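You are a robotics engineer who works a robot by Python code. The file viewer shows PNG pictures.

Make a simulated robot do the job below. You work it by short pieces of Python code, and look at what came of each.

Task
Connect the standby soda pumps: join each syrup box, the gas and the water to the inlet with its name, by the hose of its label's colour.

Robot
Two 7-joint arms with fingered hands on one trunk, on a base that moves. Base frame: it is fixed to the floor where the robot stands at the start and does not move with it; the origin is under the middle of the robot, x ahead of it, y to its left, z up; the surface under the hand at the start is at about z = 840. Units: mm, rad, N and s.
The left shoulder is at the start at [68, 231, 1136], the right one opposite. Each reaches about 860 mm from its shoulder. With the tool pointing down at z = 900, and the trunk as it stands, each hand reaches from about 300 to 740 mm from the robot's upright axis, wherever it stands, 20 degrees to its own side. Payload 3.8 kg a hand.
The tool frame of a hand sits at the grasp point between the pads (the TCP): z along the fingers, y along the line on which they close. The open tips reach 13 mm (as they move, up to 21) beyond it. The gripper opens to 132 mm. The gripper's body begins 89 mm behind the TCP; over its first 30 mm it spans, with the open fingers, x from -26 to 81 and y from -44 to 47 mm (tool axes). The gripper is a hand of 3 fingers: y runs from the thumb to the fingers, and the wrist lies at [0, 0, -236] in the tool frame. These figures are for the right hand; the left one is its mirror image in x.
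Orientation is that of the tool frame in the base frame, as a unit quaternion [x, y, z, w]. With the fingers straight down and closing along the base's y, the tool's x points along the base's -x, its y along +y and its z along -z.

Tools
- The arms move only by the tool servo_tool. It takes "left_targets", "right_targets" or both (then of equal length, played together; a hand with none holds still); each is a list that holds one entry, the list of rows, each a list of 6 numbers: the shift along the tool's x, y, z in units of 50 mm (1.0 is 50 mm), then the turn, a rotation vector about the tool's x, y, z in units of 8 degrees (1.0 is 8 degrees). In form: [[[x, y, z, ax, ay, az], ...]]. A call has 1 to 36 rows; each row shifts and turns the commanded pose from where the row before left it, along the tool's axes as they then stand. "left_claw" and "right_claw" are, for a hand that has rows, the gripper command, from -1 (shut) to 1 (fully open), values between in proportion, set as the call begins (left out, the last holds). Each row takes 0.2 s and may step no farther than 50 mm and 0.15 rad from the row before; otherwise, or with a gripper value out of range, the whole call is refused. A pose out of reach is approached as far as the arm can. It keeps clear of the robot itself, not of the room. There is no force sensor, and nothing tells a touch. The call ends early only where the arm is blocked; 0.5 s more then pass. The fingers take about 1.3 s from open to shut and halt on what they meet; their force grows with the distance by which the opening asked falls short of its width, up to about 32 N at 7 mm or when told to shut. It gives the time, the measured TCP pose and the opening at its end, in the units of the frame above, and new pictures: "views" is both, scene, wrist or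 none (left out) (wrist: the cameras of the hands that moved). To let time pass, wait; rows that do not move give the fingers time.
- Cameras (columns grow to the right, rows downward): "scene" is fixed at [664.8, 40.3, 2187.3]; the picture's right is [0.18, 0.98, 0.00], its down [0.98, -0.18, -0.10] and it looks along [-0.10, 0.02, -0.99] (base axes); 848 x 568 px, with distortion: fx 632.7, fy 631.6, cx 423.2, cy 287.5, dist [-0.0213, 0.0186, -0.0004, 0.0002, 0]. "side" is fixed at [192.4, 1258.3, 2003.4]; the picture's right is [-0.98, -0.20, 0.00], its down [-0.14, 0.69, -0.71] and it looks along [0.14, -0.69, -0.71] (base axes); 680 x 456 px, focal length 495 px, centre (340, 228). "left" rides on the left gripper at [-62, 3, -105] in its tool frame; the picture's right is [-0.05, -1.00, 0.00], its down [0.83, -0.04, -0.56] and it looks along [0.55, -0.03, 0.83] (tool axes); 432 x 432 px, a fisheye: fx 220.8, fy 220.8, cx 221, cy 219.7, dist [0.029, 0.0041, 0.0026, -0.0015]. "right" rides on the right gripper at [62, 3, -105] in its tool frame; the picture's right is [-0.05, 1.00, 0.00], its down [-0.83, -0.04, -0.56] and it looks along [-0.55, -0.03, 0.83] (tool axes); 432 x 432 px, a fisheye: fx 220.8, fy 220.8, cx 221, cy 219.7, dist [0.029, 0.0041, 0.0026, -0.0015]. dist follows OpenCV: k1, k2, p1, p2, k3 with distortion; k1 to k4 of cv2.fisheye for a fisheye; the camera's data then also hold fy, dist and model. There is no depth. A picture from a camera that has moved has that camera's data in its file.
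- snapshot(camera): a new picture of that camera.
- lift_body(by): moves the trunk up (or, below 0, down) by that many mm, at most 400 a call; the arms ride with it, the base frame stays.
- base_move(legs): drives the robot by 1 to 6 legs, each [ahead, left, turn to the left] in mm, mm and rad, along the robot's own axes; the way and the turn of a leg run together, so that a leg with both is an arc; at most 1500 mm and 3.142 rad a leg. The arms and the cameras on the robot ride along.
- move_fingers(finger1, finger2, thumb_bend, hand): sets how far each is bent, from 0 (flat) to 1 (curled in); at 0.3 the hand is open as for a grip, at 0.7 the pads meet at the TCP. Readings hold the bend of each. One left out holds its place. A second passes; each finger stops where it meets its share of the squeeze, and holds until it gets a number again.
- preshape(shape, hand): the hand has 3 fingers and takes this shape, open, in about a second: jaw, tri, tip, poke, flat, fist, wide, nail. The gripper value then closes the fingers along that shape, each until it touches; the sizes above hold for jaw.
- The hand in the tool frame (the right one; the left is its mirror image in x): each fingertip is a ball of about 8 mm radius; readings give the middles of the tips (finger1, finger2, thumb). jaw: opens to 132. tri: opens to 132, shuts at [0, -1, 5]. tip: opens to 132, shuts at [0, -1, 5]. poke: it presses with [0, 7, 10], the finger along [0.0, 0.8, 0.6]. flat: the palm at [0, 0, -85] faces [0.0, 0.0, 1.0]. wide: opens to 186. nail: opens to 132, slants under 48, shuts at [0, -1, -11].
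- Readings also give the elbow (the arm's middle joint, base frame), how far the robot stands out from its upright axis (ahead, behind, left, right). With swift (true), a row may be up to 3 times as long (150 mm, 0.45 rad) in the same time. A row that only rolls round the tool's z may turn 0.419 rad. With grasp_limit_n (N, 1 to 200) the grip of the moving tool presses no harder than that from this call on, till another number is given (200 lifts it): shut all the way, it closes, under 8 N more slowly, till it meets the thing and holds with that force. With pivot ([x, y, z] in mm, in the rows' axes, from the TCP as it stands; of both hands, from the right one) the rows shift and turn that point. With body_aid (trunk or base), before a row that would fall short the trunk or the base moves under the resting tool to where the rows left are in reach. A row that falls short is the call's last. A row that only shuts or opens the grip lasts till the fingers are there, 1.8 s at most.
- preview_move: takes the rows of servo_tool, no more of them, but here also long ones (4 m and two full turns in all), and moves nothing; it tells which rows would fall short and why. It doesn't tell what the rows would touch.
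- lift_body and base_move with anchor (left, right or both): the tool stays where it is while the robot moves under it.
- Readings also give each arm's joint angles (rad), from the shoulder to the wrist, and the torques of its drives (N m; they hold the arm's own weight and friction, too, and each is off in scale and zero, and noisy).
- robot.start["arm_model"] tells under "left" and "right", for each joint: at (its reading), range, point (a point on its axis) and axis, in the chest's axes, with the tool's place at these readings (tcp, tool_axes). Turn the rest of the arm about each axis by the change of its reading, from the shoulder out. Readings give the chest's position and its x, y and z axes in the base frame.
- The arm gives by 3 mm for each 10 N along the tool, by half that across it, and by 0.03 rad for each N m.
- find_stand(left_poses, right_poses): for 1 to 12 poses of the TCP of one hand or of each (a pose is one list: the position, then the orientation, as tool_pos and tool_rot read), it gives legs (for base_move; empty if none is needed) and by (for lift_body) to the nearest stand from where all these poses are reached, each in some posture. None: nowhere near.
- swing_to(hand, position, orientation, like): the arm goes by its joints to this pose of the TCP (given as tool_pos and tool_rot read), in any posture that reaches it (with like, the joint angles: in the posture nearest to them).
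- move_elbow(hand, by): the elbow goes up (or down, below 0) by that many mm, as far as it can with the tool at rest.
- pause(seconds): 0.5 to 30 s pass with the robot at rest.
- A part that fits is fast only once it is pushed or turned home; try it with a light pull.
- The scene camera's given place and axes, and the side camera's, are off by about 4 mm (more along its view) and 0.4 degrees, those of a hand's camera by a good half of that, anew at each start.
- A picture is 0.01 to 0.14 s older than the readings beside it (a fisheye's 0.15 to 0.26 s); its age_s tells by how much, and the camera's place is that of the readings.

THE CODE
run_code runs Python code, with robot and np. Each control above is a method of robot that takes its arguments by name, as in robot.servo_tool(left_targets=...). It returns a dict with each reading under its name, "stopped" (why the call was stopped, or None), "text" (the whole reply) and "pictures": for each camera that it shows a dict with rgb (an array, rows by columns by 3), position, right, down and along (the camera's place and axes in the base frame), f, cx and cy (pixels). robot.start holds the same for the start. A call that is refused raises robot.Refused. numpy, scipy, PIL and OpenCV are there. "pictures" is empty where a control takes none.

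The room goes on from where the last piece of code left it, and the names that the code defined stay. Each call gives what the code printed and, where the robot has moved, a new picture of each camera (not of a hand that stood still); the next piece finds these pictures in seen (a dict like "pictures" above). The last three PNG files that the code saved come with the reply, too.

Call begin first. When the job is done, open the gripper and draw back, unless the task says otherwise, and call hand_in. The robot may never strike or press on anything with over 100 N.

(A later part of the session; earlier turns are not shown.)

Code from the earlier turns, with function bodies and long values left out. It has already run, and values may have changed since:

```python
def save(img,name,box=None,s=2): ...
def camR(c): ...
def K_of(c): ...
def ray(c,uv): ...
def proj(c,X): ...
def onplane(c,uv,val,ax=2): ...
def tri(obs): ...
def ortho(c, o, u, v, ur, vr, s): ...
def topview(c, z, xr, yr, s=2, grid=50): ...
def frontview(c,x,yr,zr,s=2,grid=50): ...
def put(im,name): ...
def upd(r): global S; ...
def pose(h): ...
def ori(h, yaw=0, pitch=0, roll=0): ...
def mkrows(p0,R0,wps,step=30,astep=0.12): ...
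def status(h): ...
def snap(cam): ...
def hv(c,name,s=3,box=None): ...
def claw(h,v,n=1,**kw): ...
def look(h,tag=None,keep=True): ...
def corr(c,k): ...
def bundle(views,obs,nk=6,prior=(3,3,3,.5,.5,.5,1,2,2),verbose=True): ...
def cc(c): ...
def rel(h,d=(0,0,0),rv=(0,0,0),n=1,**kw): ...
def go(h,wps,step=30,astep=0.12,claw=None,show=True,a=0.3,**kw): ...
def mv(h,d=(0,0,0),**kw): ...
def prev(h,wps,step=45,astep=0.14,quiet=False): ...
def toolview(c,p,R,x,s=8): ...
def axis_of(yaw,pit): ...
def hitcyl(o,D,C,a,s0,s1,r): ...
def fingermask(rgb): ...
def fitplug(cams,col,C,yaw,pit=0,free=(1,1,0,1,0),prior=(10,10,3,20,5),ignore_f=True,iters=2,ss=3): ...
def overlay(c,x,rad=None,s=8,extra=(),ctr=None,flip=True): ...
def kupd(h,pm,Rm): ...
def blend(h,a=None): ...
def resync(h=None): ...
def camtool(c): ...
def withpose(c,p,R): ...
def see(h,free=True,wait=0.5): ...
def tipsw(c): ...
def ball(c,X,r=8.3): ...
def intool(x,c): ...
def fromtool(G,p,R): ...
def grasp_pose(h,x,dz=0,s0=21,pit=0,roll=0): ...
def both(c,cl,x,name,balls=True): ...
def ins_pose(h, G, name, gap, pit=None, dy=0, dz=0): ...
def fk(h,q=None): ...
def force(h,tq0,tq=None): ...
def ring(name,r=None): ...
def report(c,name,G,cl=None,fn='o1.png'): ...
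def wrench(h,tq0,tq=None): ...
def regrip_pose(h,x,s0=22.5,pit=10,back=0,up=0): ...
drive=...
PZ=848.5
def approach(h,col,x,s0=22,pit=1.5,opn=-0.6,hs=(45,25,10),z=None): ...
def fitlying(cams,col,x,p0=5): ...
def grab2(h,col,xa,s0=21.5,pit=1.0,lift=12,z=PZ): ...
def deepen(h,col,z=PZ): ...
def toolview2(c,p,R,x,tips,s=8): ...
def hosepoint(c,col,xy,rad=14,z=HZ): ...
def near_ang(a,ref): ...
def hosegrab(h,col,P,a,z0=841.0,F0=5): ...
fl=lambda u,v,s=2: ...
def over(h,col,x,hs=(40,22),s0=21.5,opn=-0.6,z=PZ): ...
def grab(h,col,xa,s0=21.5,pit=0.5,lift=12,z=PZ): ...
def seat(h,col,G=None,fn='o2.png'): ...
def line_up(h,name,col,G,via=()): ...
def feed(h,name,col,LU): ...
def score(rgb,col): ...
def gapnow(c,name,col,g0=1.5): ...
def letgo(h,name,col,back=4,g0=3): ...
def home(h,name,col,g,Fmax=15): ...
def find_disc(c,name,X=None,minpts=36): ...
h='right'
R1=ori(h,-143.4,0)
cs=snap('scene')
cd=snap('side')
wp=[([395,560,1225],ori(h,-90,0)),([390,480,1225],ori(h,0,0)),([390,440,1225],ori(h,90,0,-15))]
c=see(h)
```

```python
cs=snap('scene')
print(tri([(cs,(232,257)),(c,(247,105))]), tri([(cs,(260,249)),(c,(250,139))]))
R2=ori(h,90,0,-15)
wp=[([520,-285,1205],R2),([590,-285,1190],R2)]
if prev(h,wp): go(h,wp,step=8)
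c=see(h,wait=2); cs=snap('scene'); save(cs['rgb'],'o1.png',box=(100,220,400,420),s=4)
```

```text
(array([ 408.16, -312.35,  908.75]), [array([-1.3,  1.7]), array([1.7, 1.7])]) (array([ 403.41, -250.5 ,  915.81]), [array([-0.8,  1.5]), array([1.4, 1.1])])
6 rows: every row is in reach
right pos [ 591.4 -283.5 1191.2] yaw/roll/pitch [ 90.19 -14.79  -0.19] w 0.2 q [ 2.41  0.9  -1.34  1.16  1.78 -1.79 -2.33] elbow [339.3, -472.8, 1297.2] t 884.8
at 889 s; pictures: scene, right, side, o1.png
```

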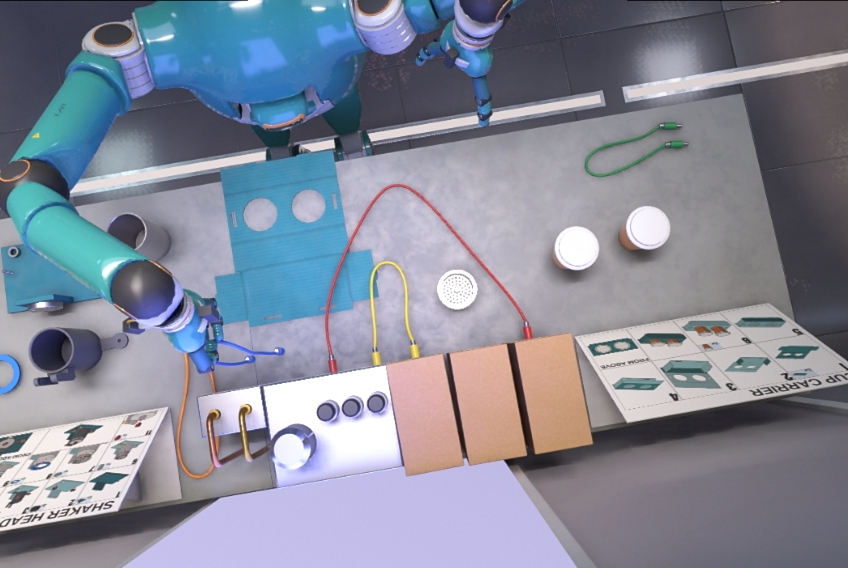

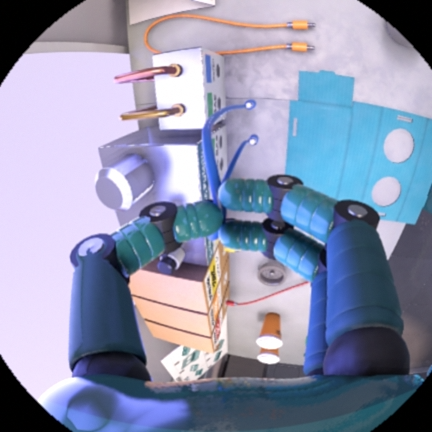

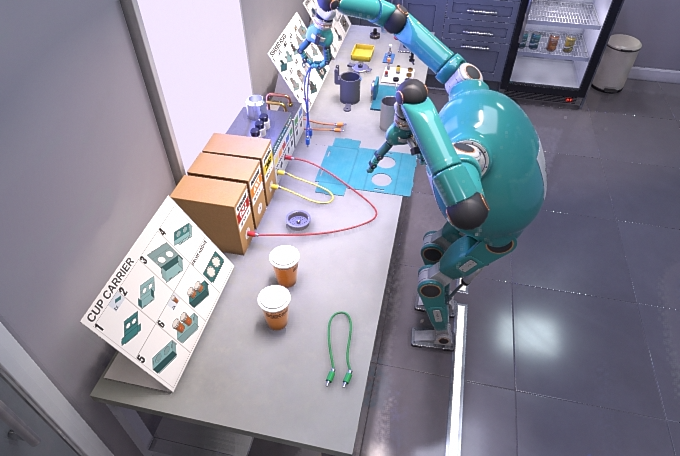

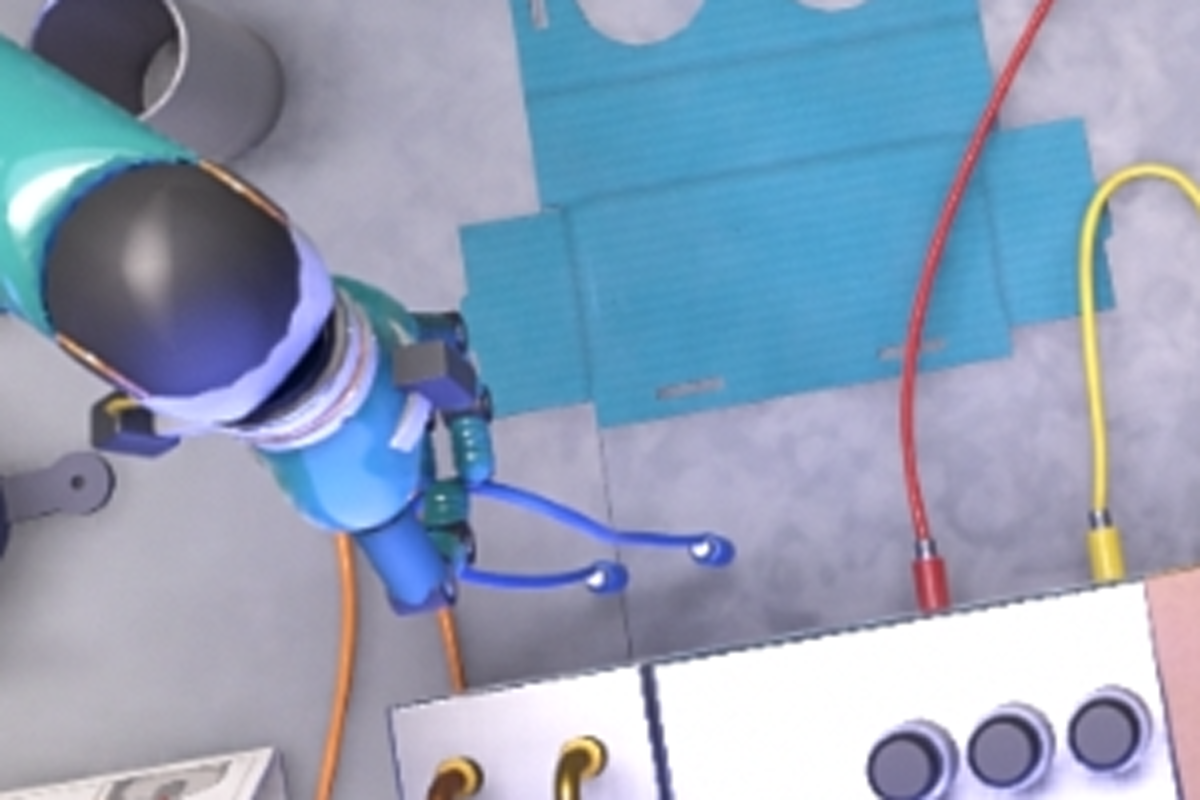

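```python
wp=[([598,-285,1180],R2),([590,-285,1165],R2),([570,-285,1145],R2),([520,-285,1105],R2),([470,-285,1060],R2)]
if prev(h,wp): go(h,wp,step=6)
c=see(h); cs=snap('scene'); save(cs['rgb'],'o1.png',box=(100,220,400,420),s=4)
```

```text
7 rows: every row is in reach
right pos [ 471.5 -285.1 1062.1] yaw/roll/pitch [ 89.96 -14.95   0.33] w 0.2 q [ 2.26  1.19 -1.34  2.    1.78 -1.56 -1.83] elbow [312.6, -566.9, 1259.4] t 897.5
at 898 s; pictures: scene, right, side, o1.png
```

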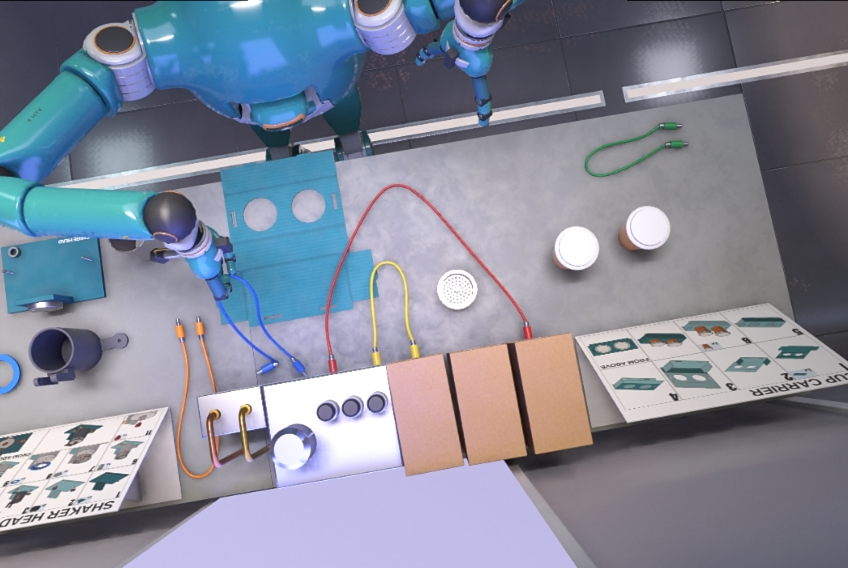

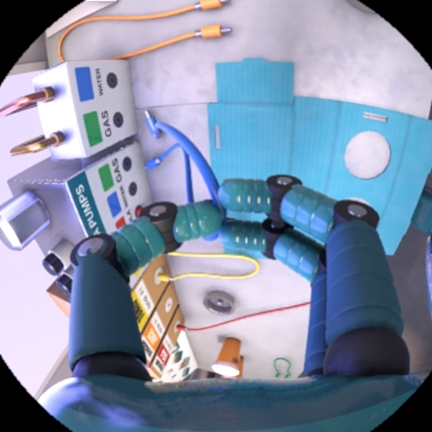

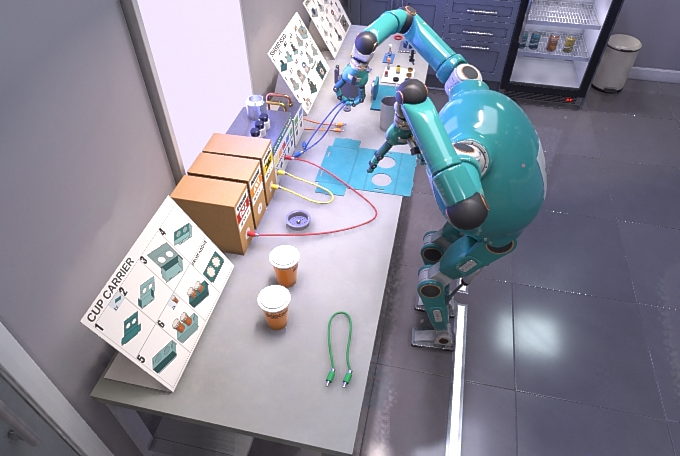

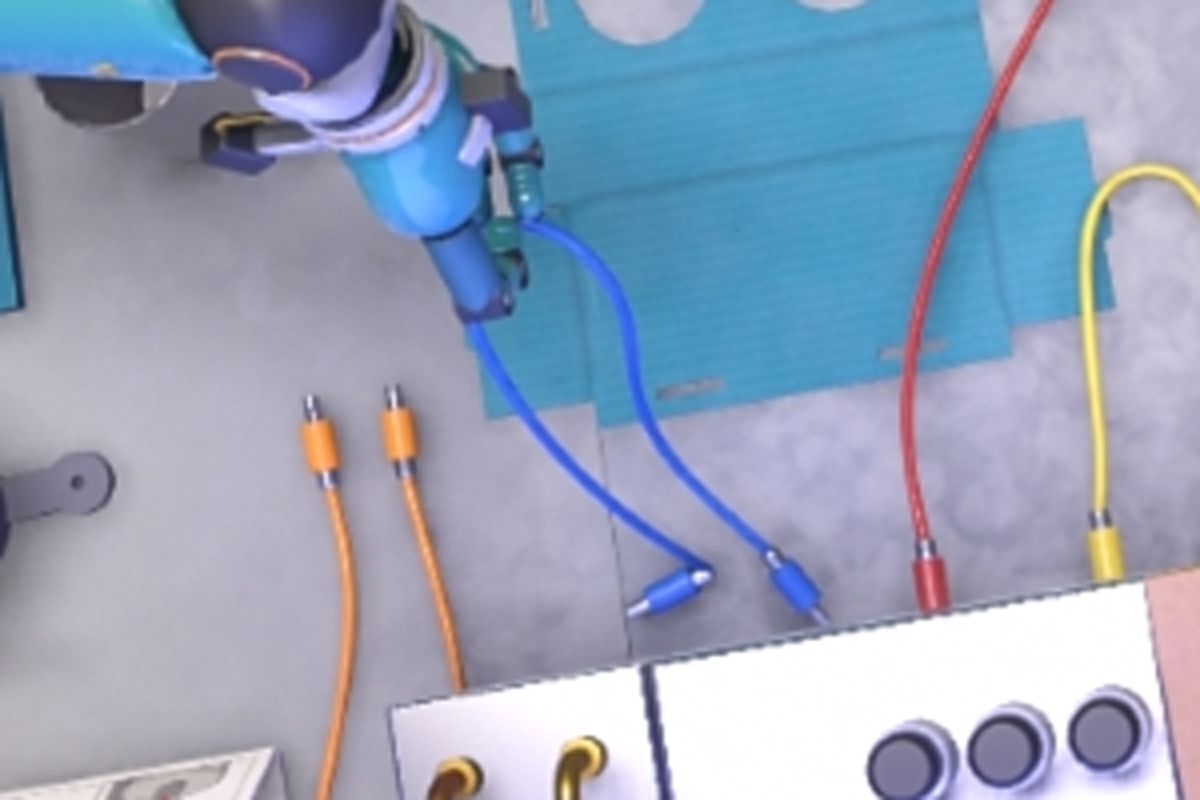

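```python
wp=[([400,-285,1000],R2),([330,-285,930],R2)]
if prev(h,wp): go(h,wp,step=6)
c=see(h); cs=snap('scene'); save(cs['rgb'],'o1.png',box=(100,200,400,400),s=4)
```

```text
6 rows: right hand would fall short: row 6 (row 6: joint 4, 6 at its end (1 is at the shoulder); short by 28.0 mm and 0.0 rad; the last pose is in reach with the trunk moved by -50.0 mm; with body_aid the robot looks for a place from which the rows are in reach)
at 899 s; pictures: scene, side, o1.png
```

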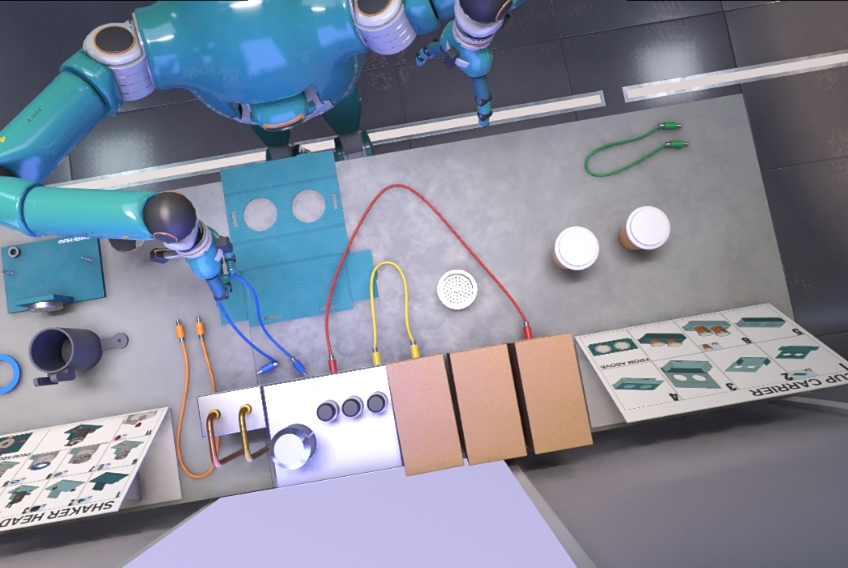

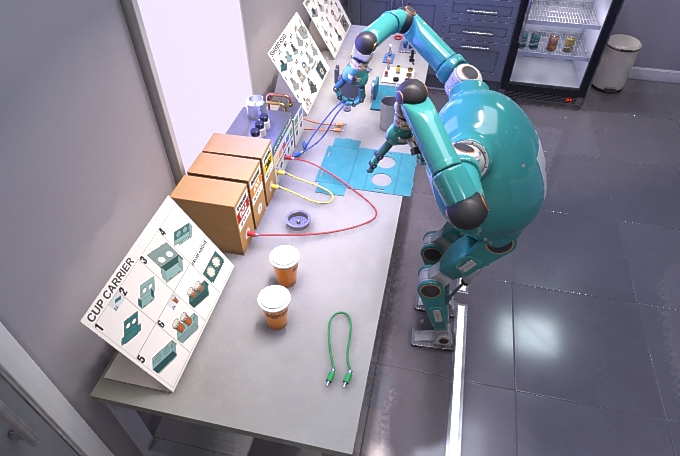

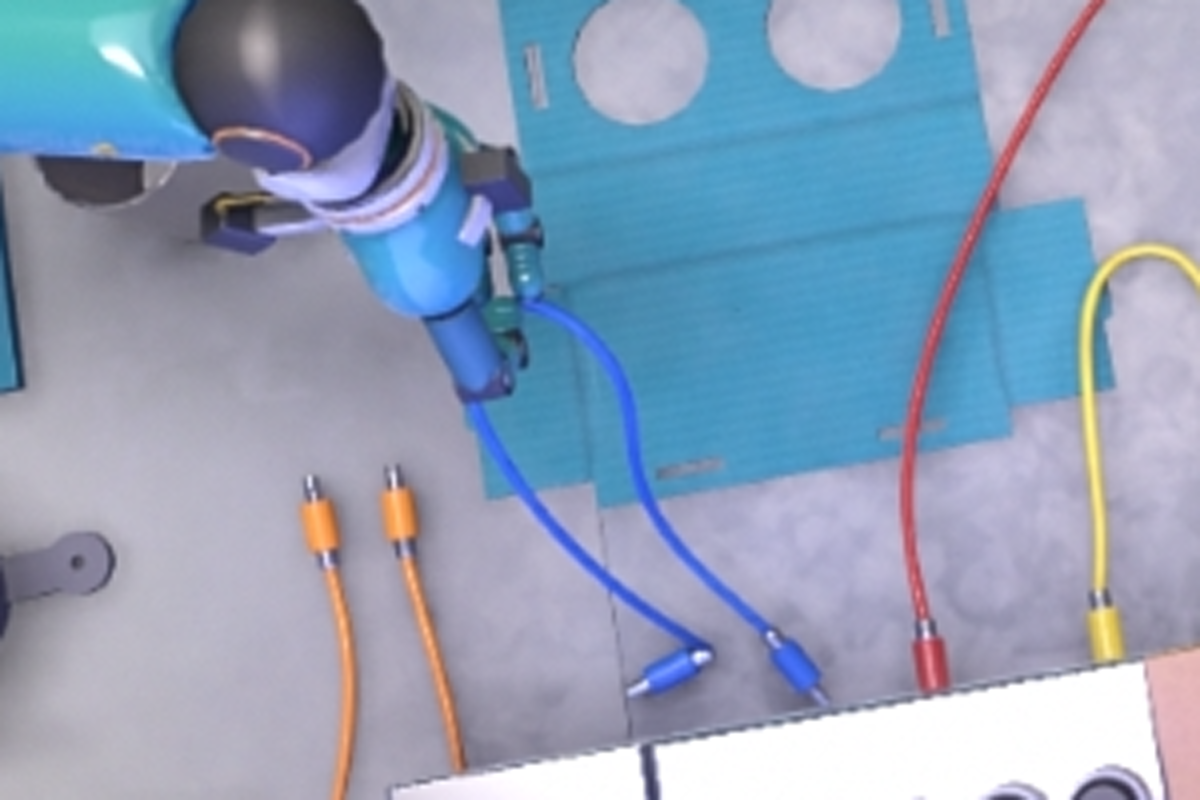

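```python
drive([[-120,0,0]],anchor='right'); status(h)
R2b=ori(h,90,0,-5)
wp=[([400,-285,1000],R2),([330,-285,930],R2b)]
if prev(h,wp): go(h,wp,step=6)
c=see(h); cs=snap('scene'); save(cs['rgb'],'o1.png',box=(100,200,400,400),s=4)
```

```text
base [-122.0, -155.0, -0.007] chest [-87.6, -153.9, 1109.6]
right pos [ 471.9 -284.7 1061.1] yaw/roll/pitch [ 89.97 -15.36   0.25] w 0.2 q [ 2.23  1.   -1.39  1.51  1.7  -1.55 -2.15] elbow [229.3, -518.5, 1240.3] t 902.6
6 rows: every row is in reach
right pos [ 332.  -283.2  931.1] yaw/roll/pitch [90.08 -5.11  0.08] w 0.2 q [ 2.02  1.13 -1.42  2.06  1.68 -1.44 -1.78] elbow [218.4, -566.3, 1197.7] t 909.6
at 910 s; pictures: scene, right, left, side, o1.png
```

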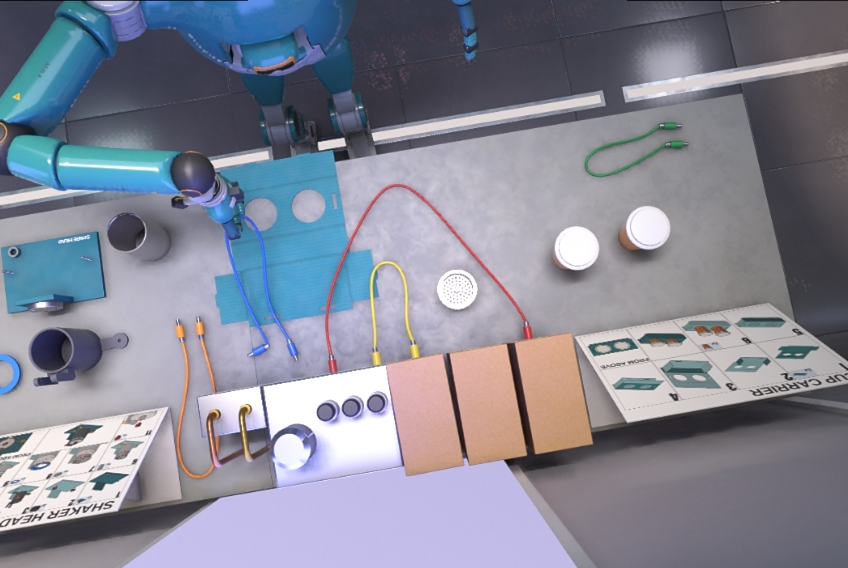

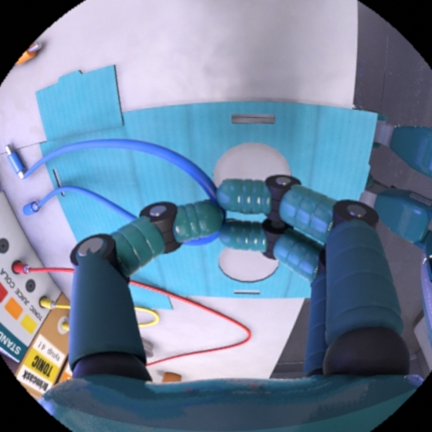

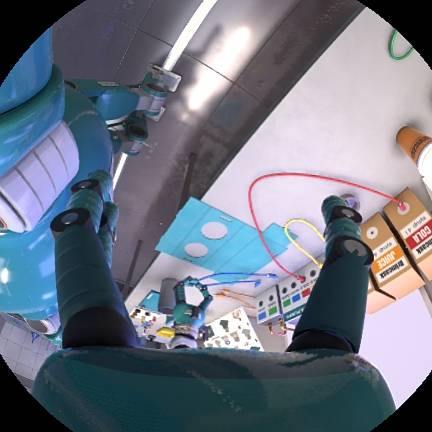

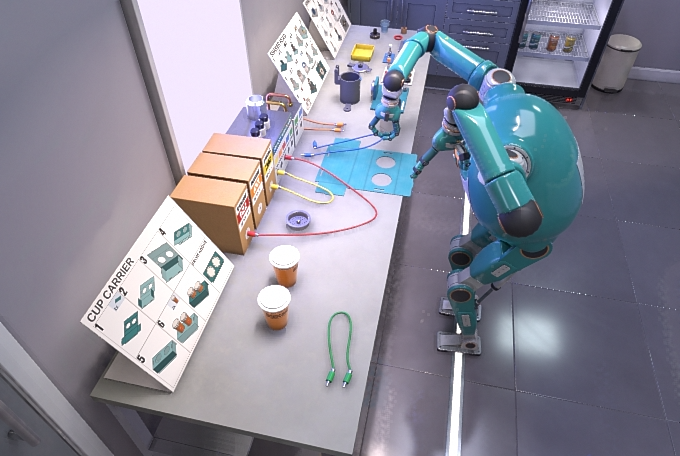

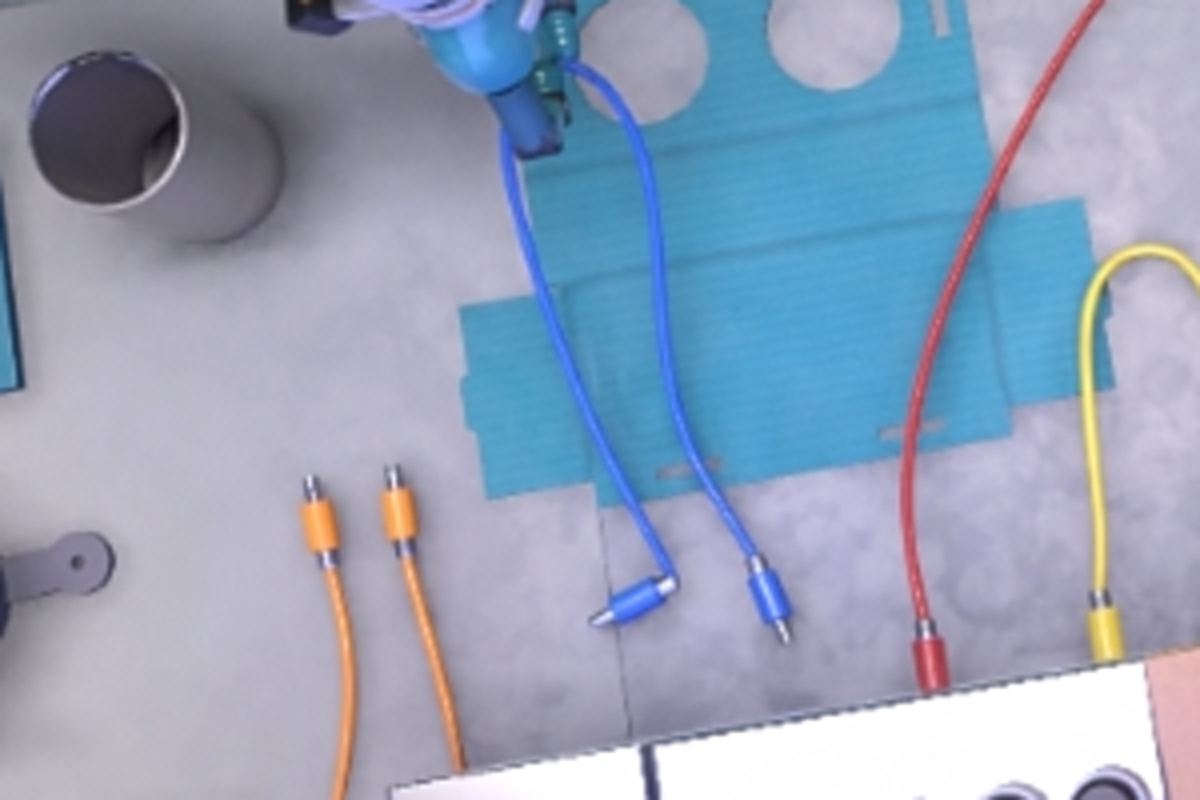

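```python
R3=ori(h,90,0,0)
wp=[([322,-283,885],R3),([319,-283,851],R3)]
if prev(h,wp):
    go(h,wp,step=6)
    claw(h,-0.66,n=4)
    mv(h,(0,0,20),step=6,show=False); mv(h,(10,0,70),step=15)
c=see(h); cs=snap('scene'); save(cs['rgb'],'o1.png',box=(100,200,400,400),s=4)
```

```text
3 rows: every row is in reach
right pos [ 319.3 -284.3  849.5] yaw/roll/pitch [90.    0.08 -0.24] w 0.2 q [ 1.91  1.07 -1.52  2.03  1.61 -1.34 -1.78] elbow [230.0, -559.9, 1157.4] t 913.3
right w 21.5 bend [0.69, 0.68, 0.52] tips [[11.9, 18.6, -11.0], [-11.5, 21.0, -10.3], [-0.1, -20.9, -12.8]]
right pos [ 330.2 -282.7  940.2] yaw/roll/pitch [90.16  0.08 -0.24] w 21.5 q [ 2.04  1.11 -1.42  1.97  1.79 -1.48 -1.85] elbow [223.2, -561.1, 1196.8] t 918.0
at 918 s; pictures: scene, right, side, o1.png
```

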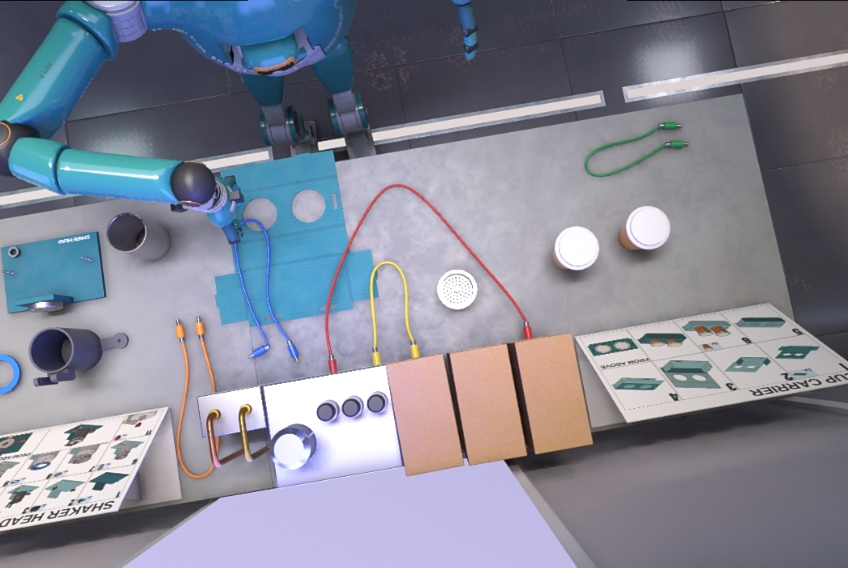

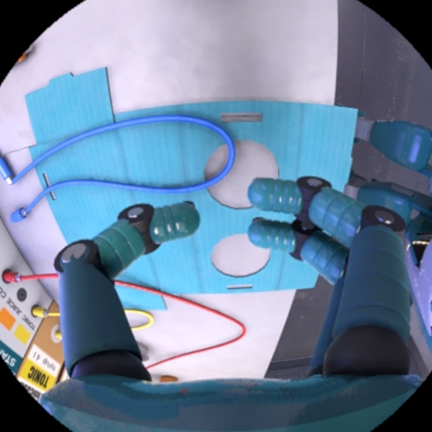

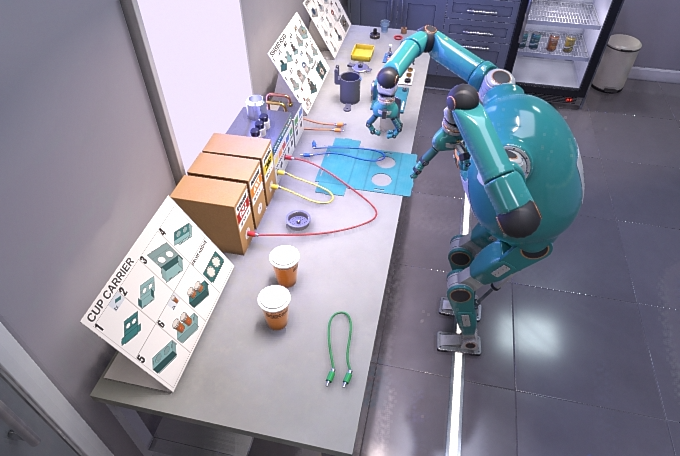

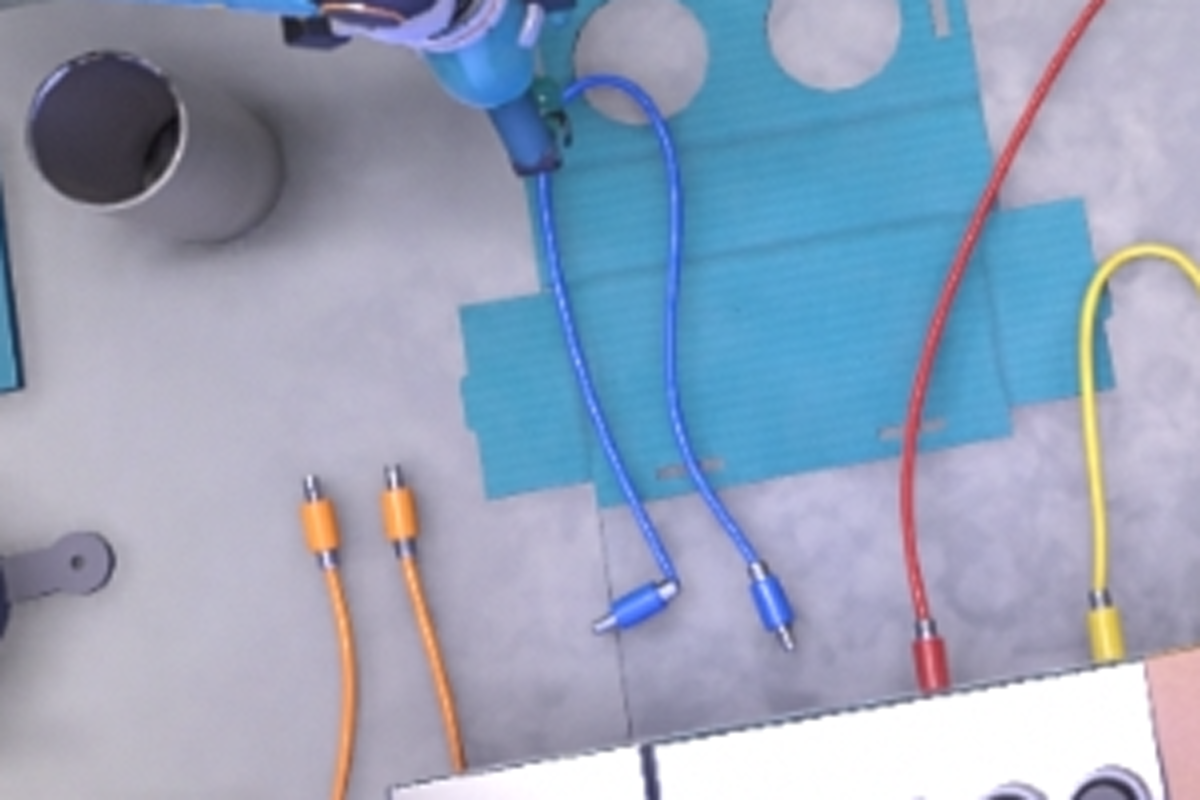

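```python
go(h,[([370,-280,990],ori(h,80,0)),([440,-260,990],ori(h,0,0))],step=20,show=False)
upd(robot.preshape(shape='jaw',hand=h)); claw(h,-0.6,n=3)
drive([[120,0,0.007]]); status(h)
go(h,[([590,-262,930],ori(h,0,0))],step=15)
c=see(h)
put(topview(c,PZ,(550,680),(-350,-180),s=6,grid=10),'o1.png')
```

```text
right w 25.9 bend [0.62, 0.62, 0.62] tips [[11.8, 21.0, 4.5], [-11.8, 21.3, 5.1], [0.0, -22.0, 4.7]]
base [1.7, -158.5, 0.0] chest [31.6, -155.3, 1111.0]
right pos [ 559.6 -256.6  989.7] yaw/roll/pitch [ 0.34  0.   -0.34] w 26.0 q [ 2.2   0.89 -1.55  1.41  1.92 -1.54 -0.61] elbow [368.7, -485.1, 1228.4] t 928.5
right pos [ 590.7 -263.1  930.1] yaw/roll/pitch [-0.23 -0.11  0.  ] w 26.0 q [ 2.09  0.83 -1.57  1.31  1.84 -1.46 -0.67] elbow [383.6, -477.3, 1192.0] t 929.9
at 930 s; pictures: scene, right, left, side, o1.png
```

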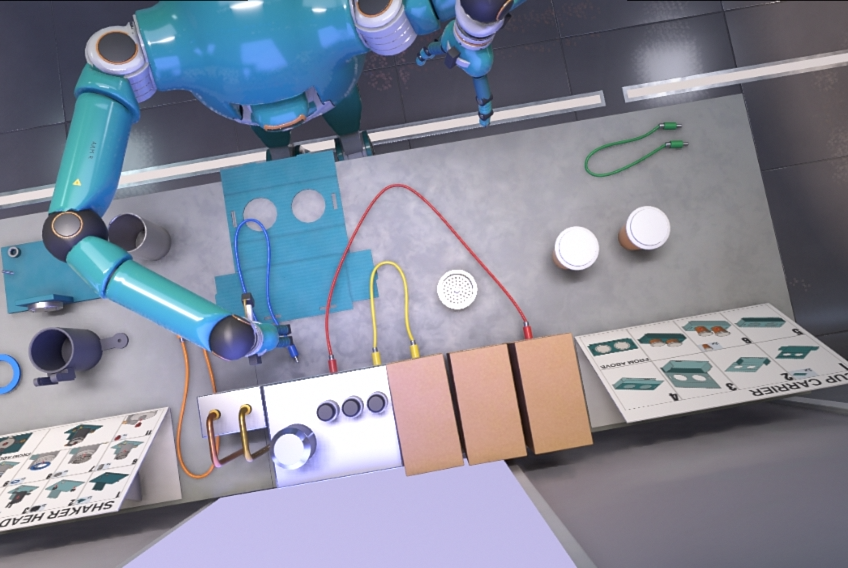

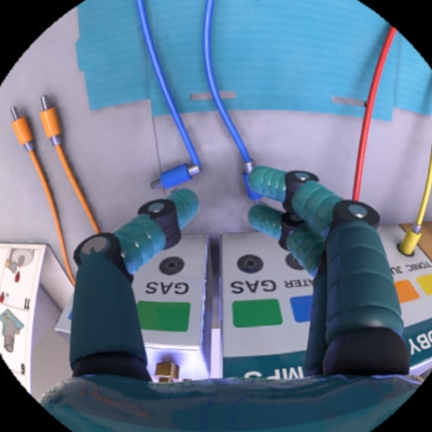

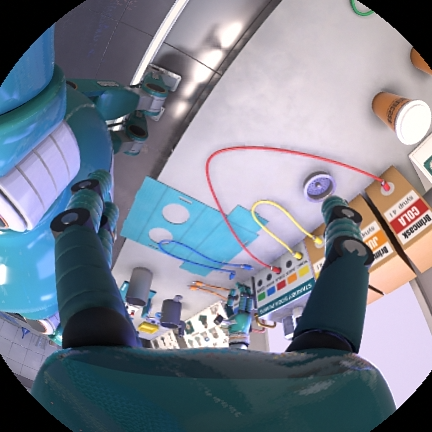

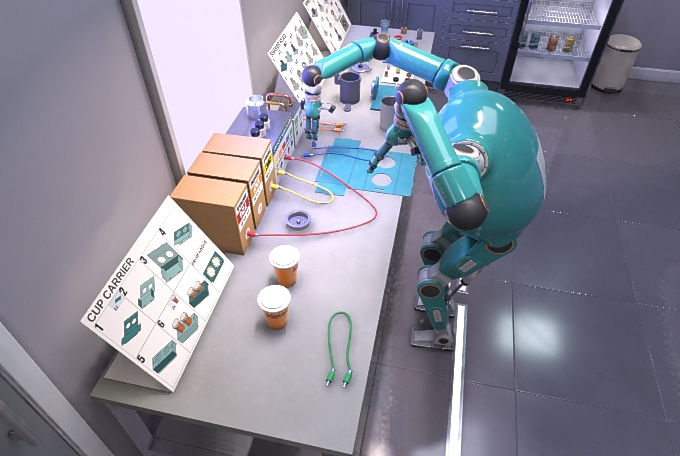

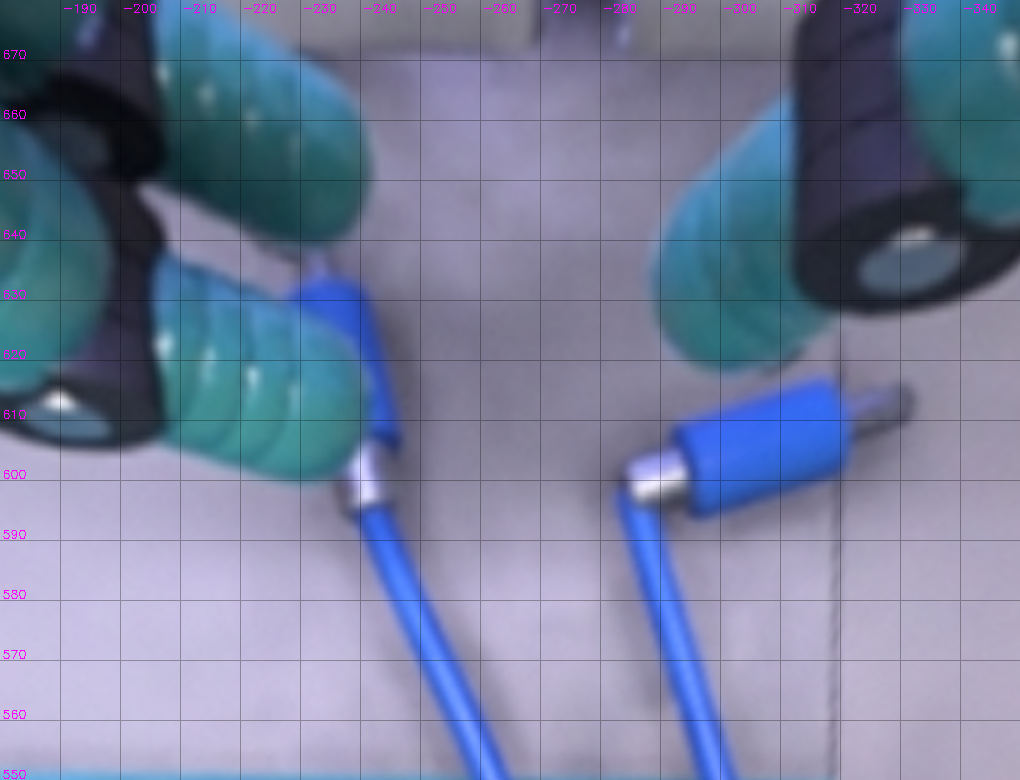

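```python
_score0=score
def score(rgb,col):
    if col=='blue':
        f=rgb.astype(float); R,G,B=f[...,0],f[...,1],f[...,2]; m=f.max(2)+20
        return np.clip(((B-np.maximum(R,G))/m-0.17)/0.24,0,1)
    return _score0(rgb,col)
xB=fitlying([c],'blue',[605,-307,PZ,-71,0]); print('B',xB)
xa=over(h,'blue',[618,-236,PZ,12,0],opn=-0.62)
c=see(h); sc=(score(c['rgb'],'blue')*255).astype(np.uint8); save(np.dstack([sc]*3),'o2.png')
```

```text
B [ 604.76 -305.93  849.83  -73.14    5.77]
40 [ 617.25 -237.17  850.64   13.07    9.64]
22 [ 617.87 -237.04  850.02   12.4     4.87]
at 934 s; pictures: scene, right, side, o1.png, o2.png
```

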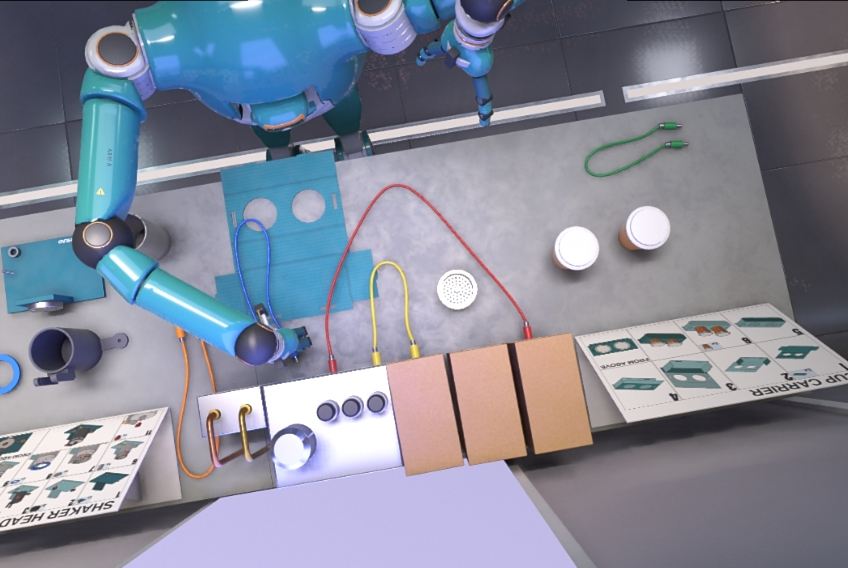

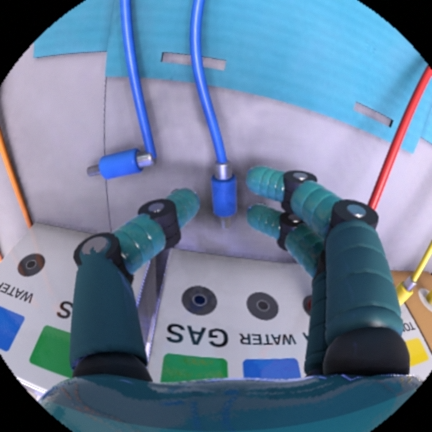

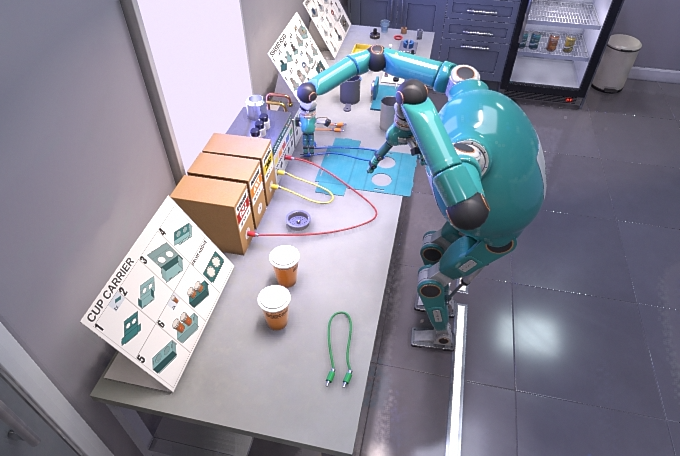

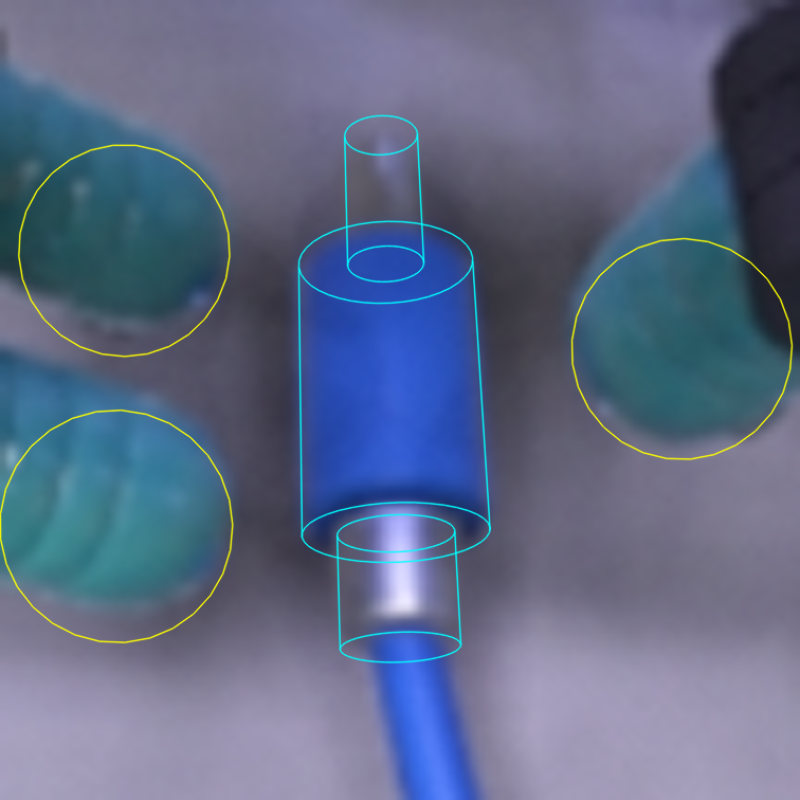

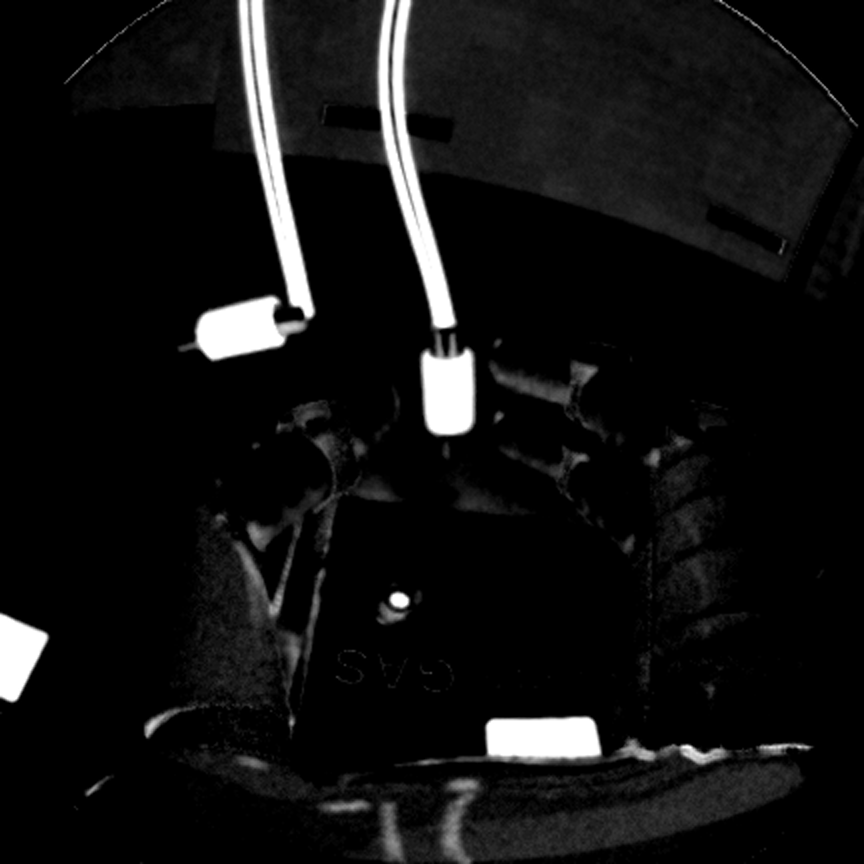

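```python
c0=c
mv(h,(0,0,25),show=False)
wp=[([605,-237,905],ori(h,-75,20))]
if prev(h,wp):
    go(h,wp,step=15); c1=see(h)
    x=fitplug([c0,c1],'blue',xa[:3],xa[3],xa[4],free=(1,1,1,1,1),prior=(10,10,5,20,15)); print(x)
    put(overlay(c1,x,ctr=x[:3]),'o1.png')
```

```text
12 rows: every row is in reach
right pos [ 604.2 -236.2  906.1] yaw/roll/pitch [-75.07   0.    20.04] w 25.1 q [ 2.19  0.54 -1.78  1.14  1.74 -1.54  0.73] elbow [394.9, -382.7, 1194.2] t 937.7
[ 617.03 -236.97  849.72   14.03    5.4 ]
at 938 s; pictures: scene, right, side, o1.png
```

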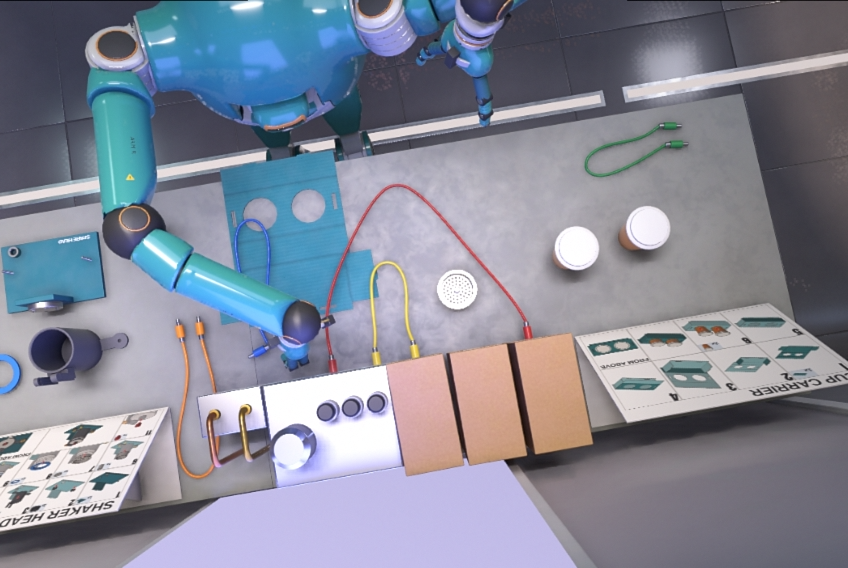

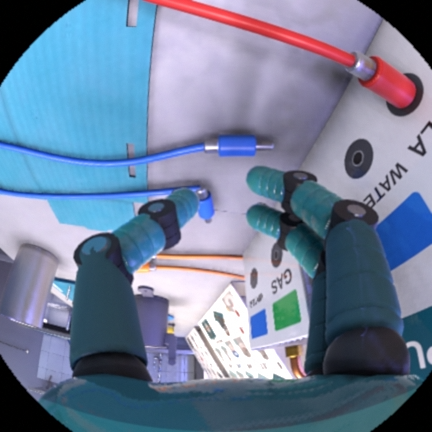

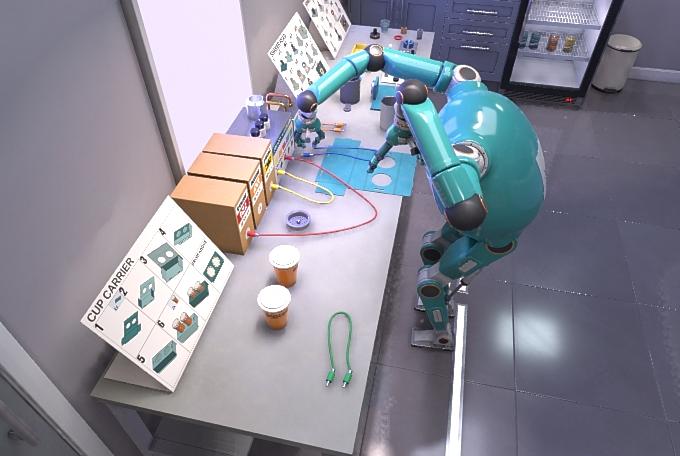

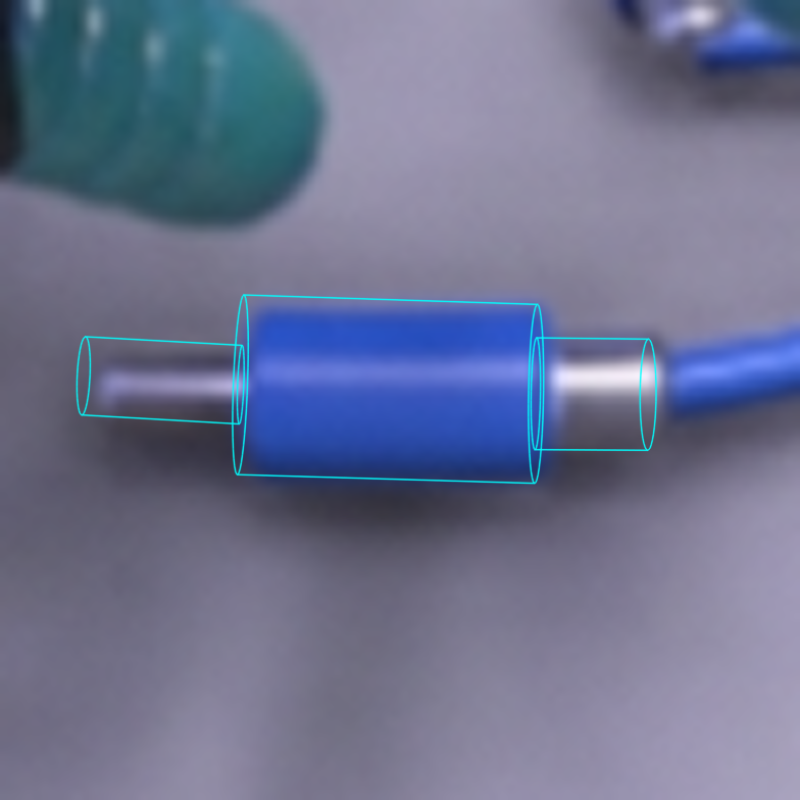

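```python
x1=fitplug([c1],'blue',[617.8,-237,PZ],12.4,0,free=(1,1,0,0,1),prior=(10,10,5,20,15)); print(x1)
x0=fitplug([c0],'blue',[617.8,-237,PZ],12.4,0); print(x0)
if abs(x1[4])<4.5:
    go(h,[([607,-237,905],ori(h,12,0))],step=15,show=False)
    xa=over(h,'blue',x0,hs=(22,),opn=-0.62)
    G=grab(h,'blue',xa)
```

```text
[ 615.94 -237.61  848.5    12.4    -1.18]
[ 618.47 -236.9   848.5    12.65    0.  ]
22 [ 615.95 -237.09  849.68   12.5     5.44]
down -1 F [-0.17  0.97 -4.63] z 854.0
right w 11.2 bend [0.68, 0.67, 0.66] tips [[11.8, 11.2, 5.2], [-11.7, 13.6, 5.6], [0.4, -14.5, 3.7]]
right w 10.0 bend [0.68, 0.67, 0.67] tips [[11.8, 11.2, 5.2], [-12.3, 13.3, 5.1], [0.4, -14.5, 3.7]]
seat [-7.92 -0.51  6.19] yaw in hand 3.8 pitch used/free 1.1 10.2 tips y [ 11.2  13.3 -14.5]
at 950 s; pictures: scene, right, side, o1.png, o2.png
```

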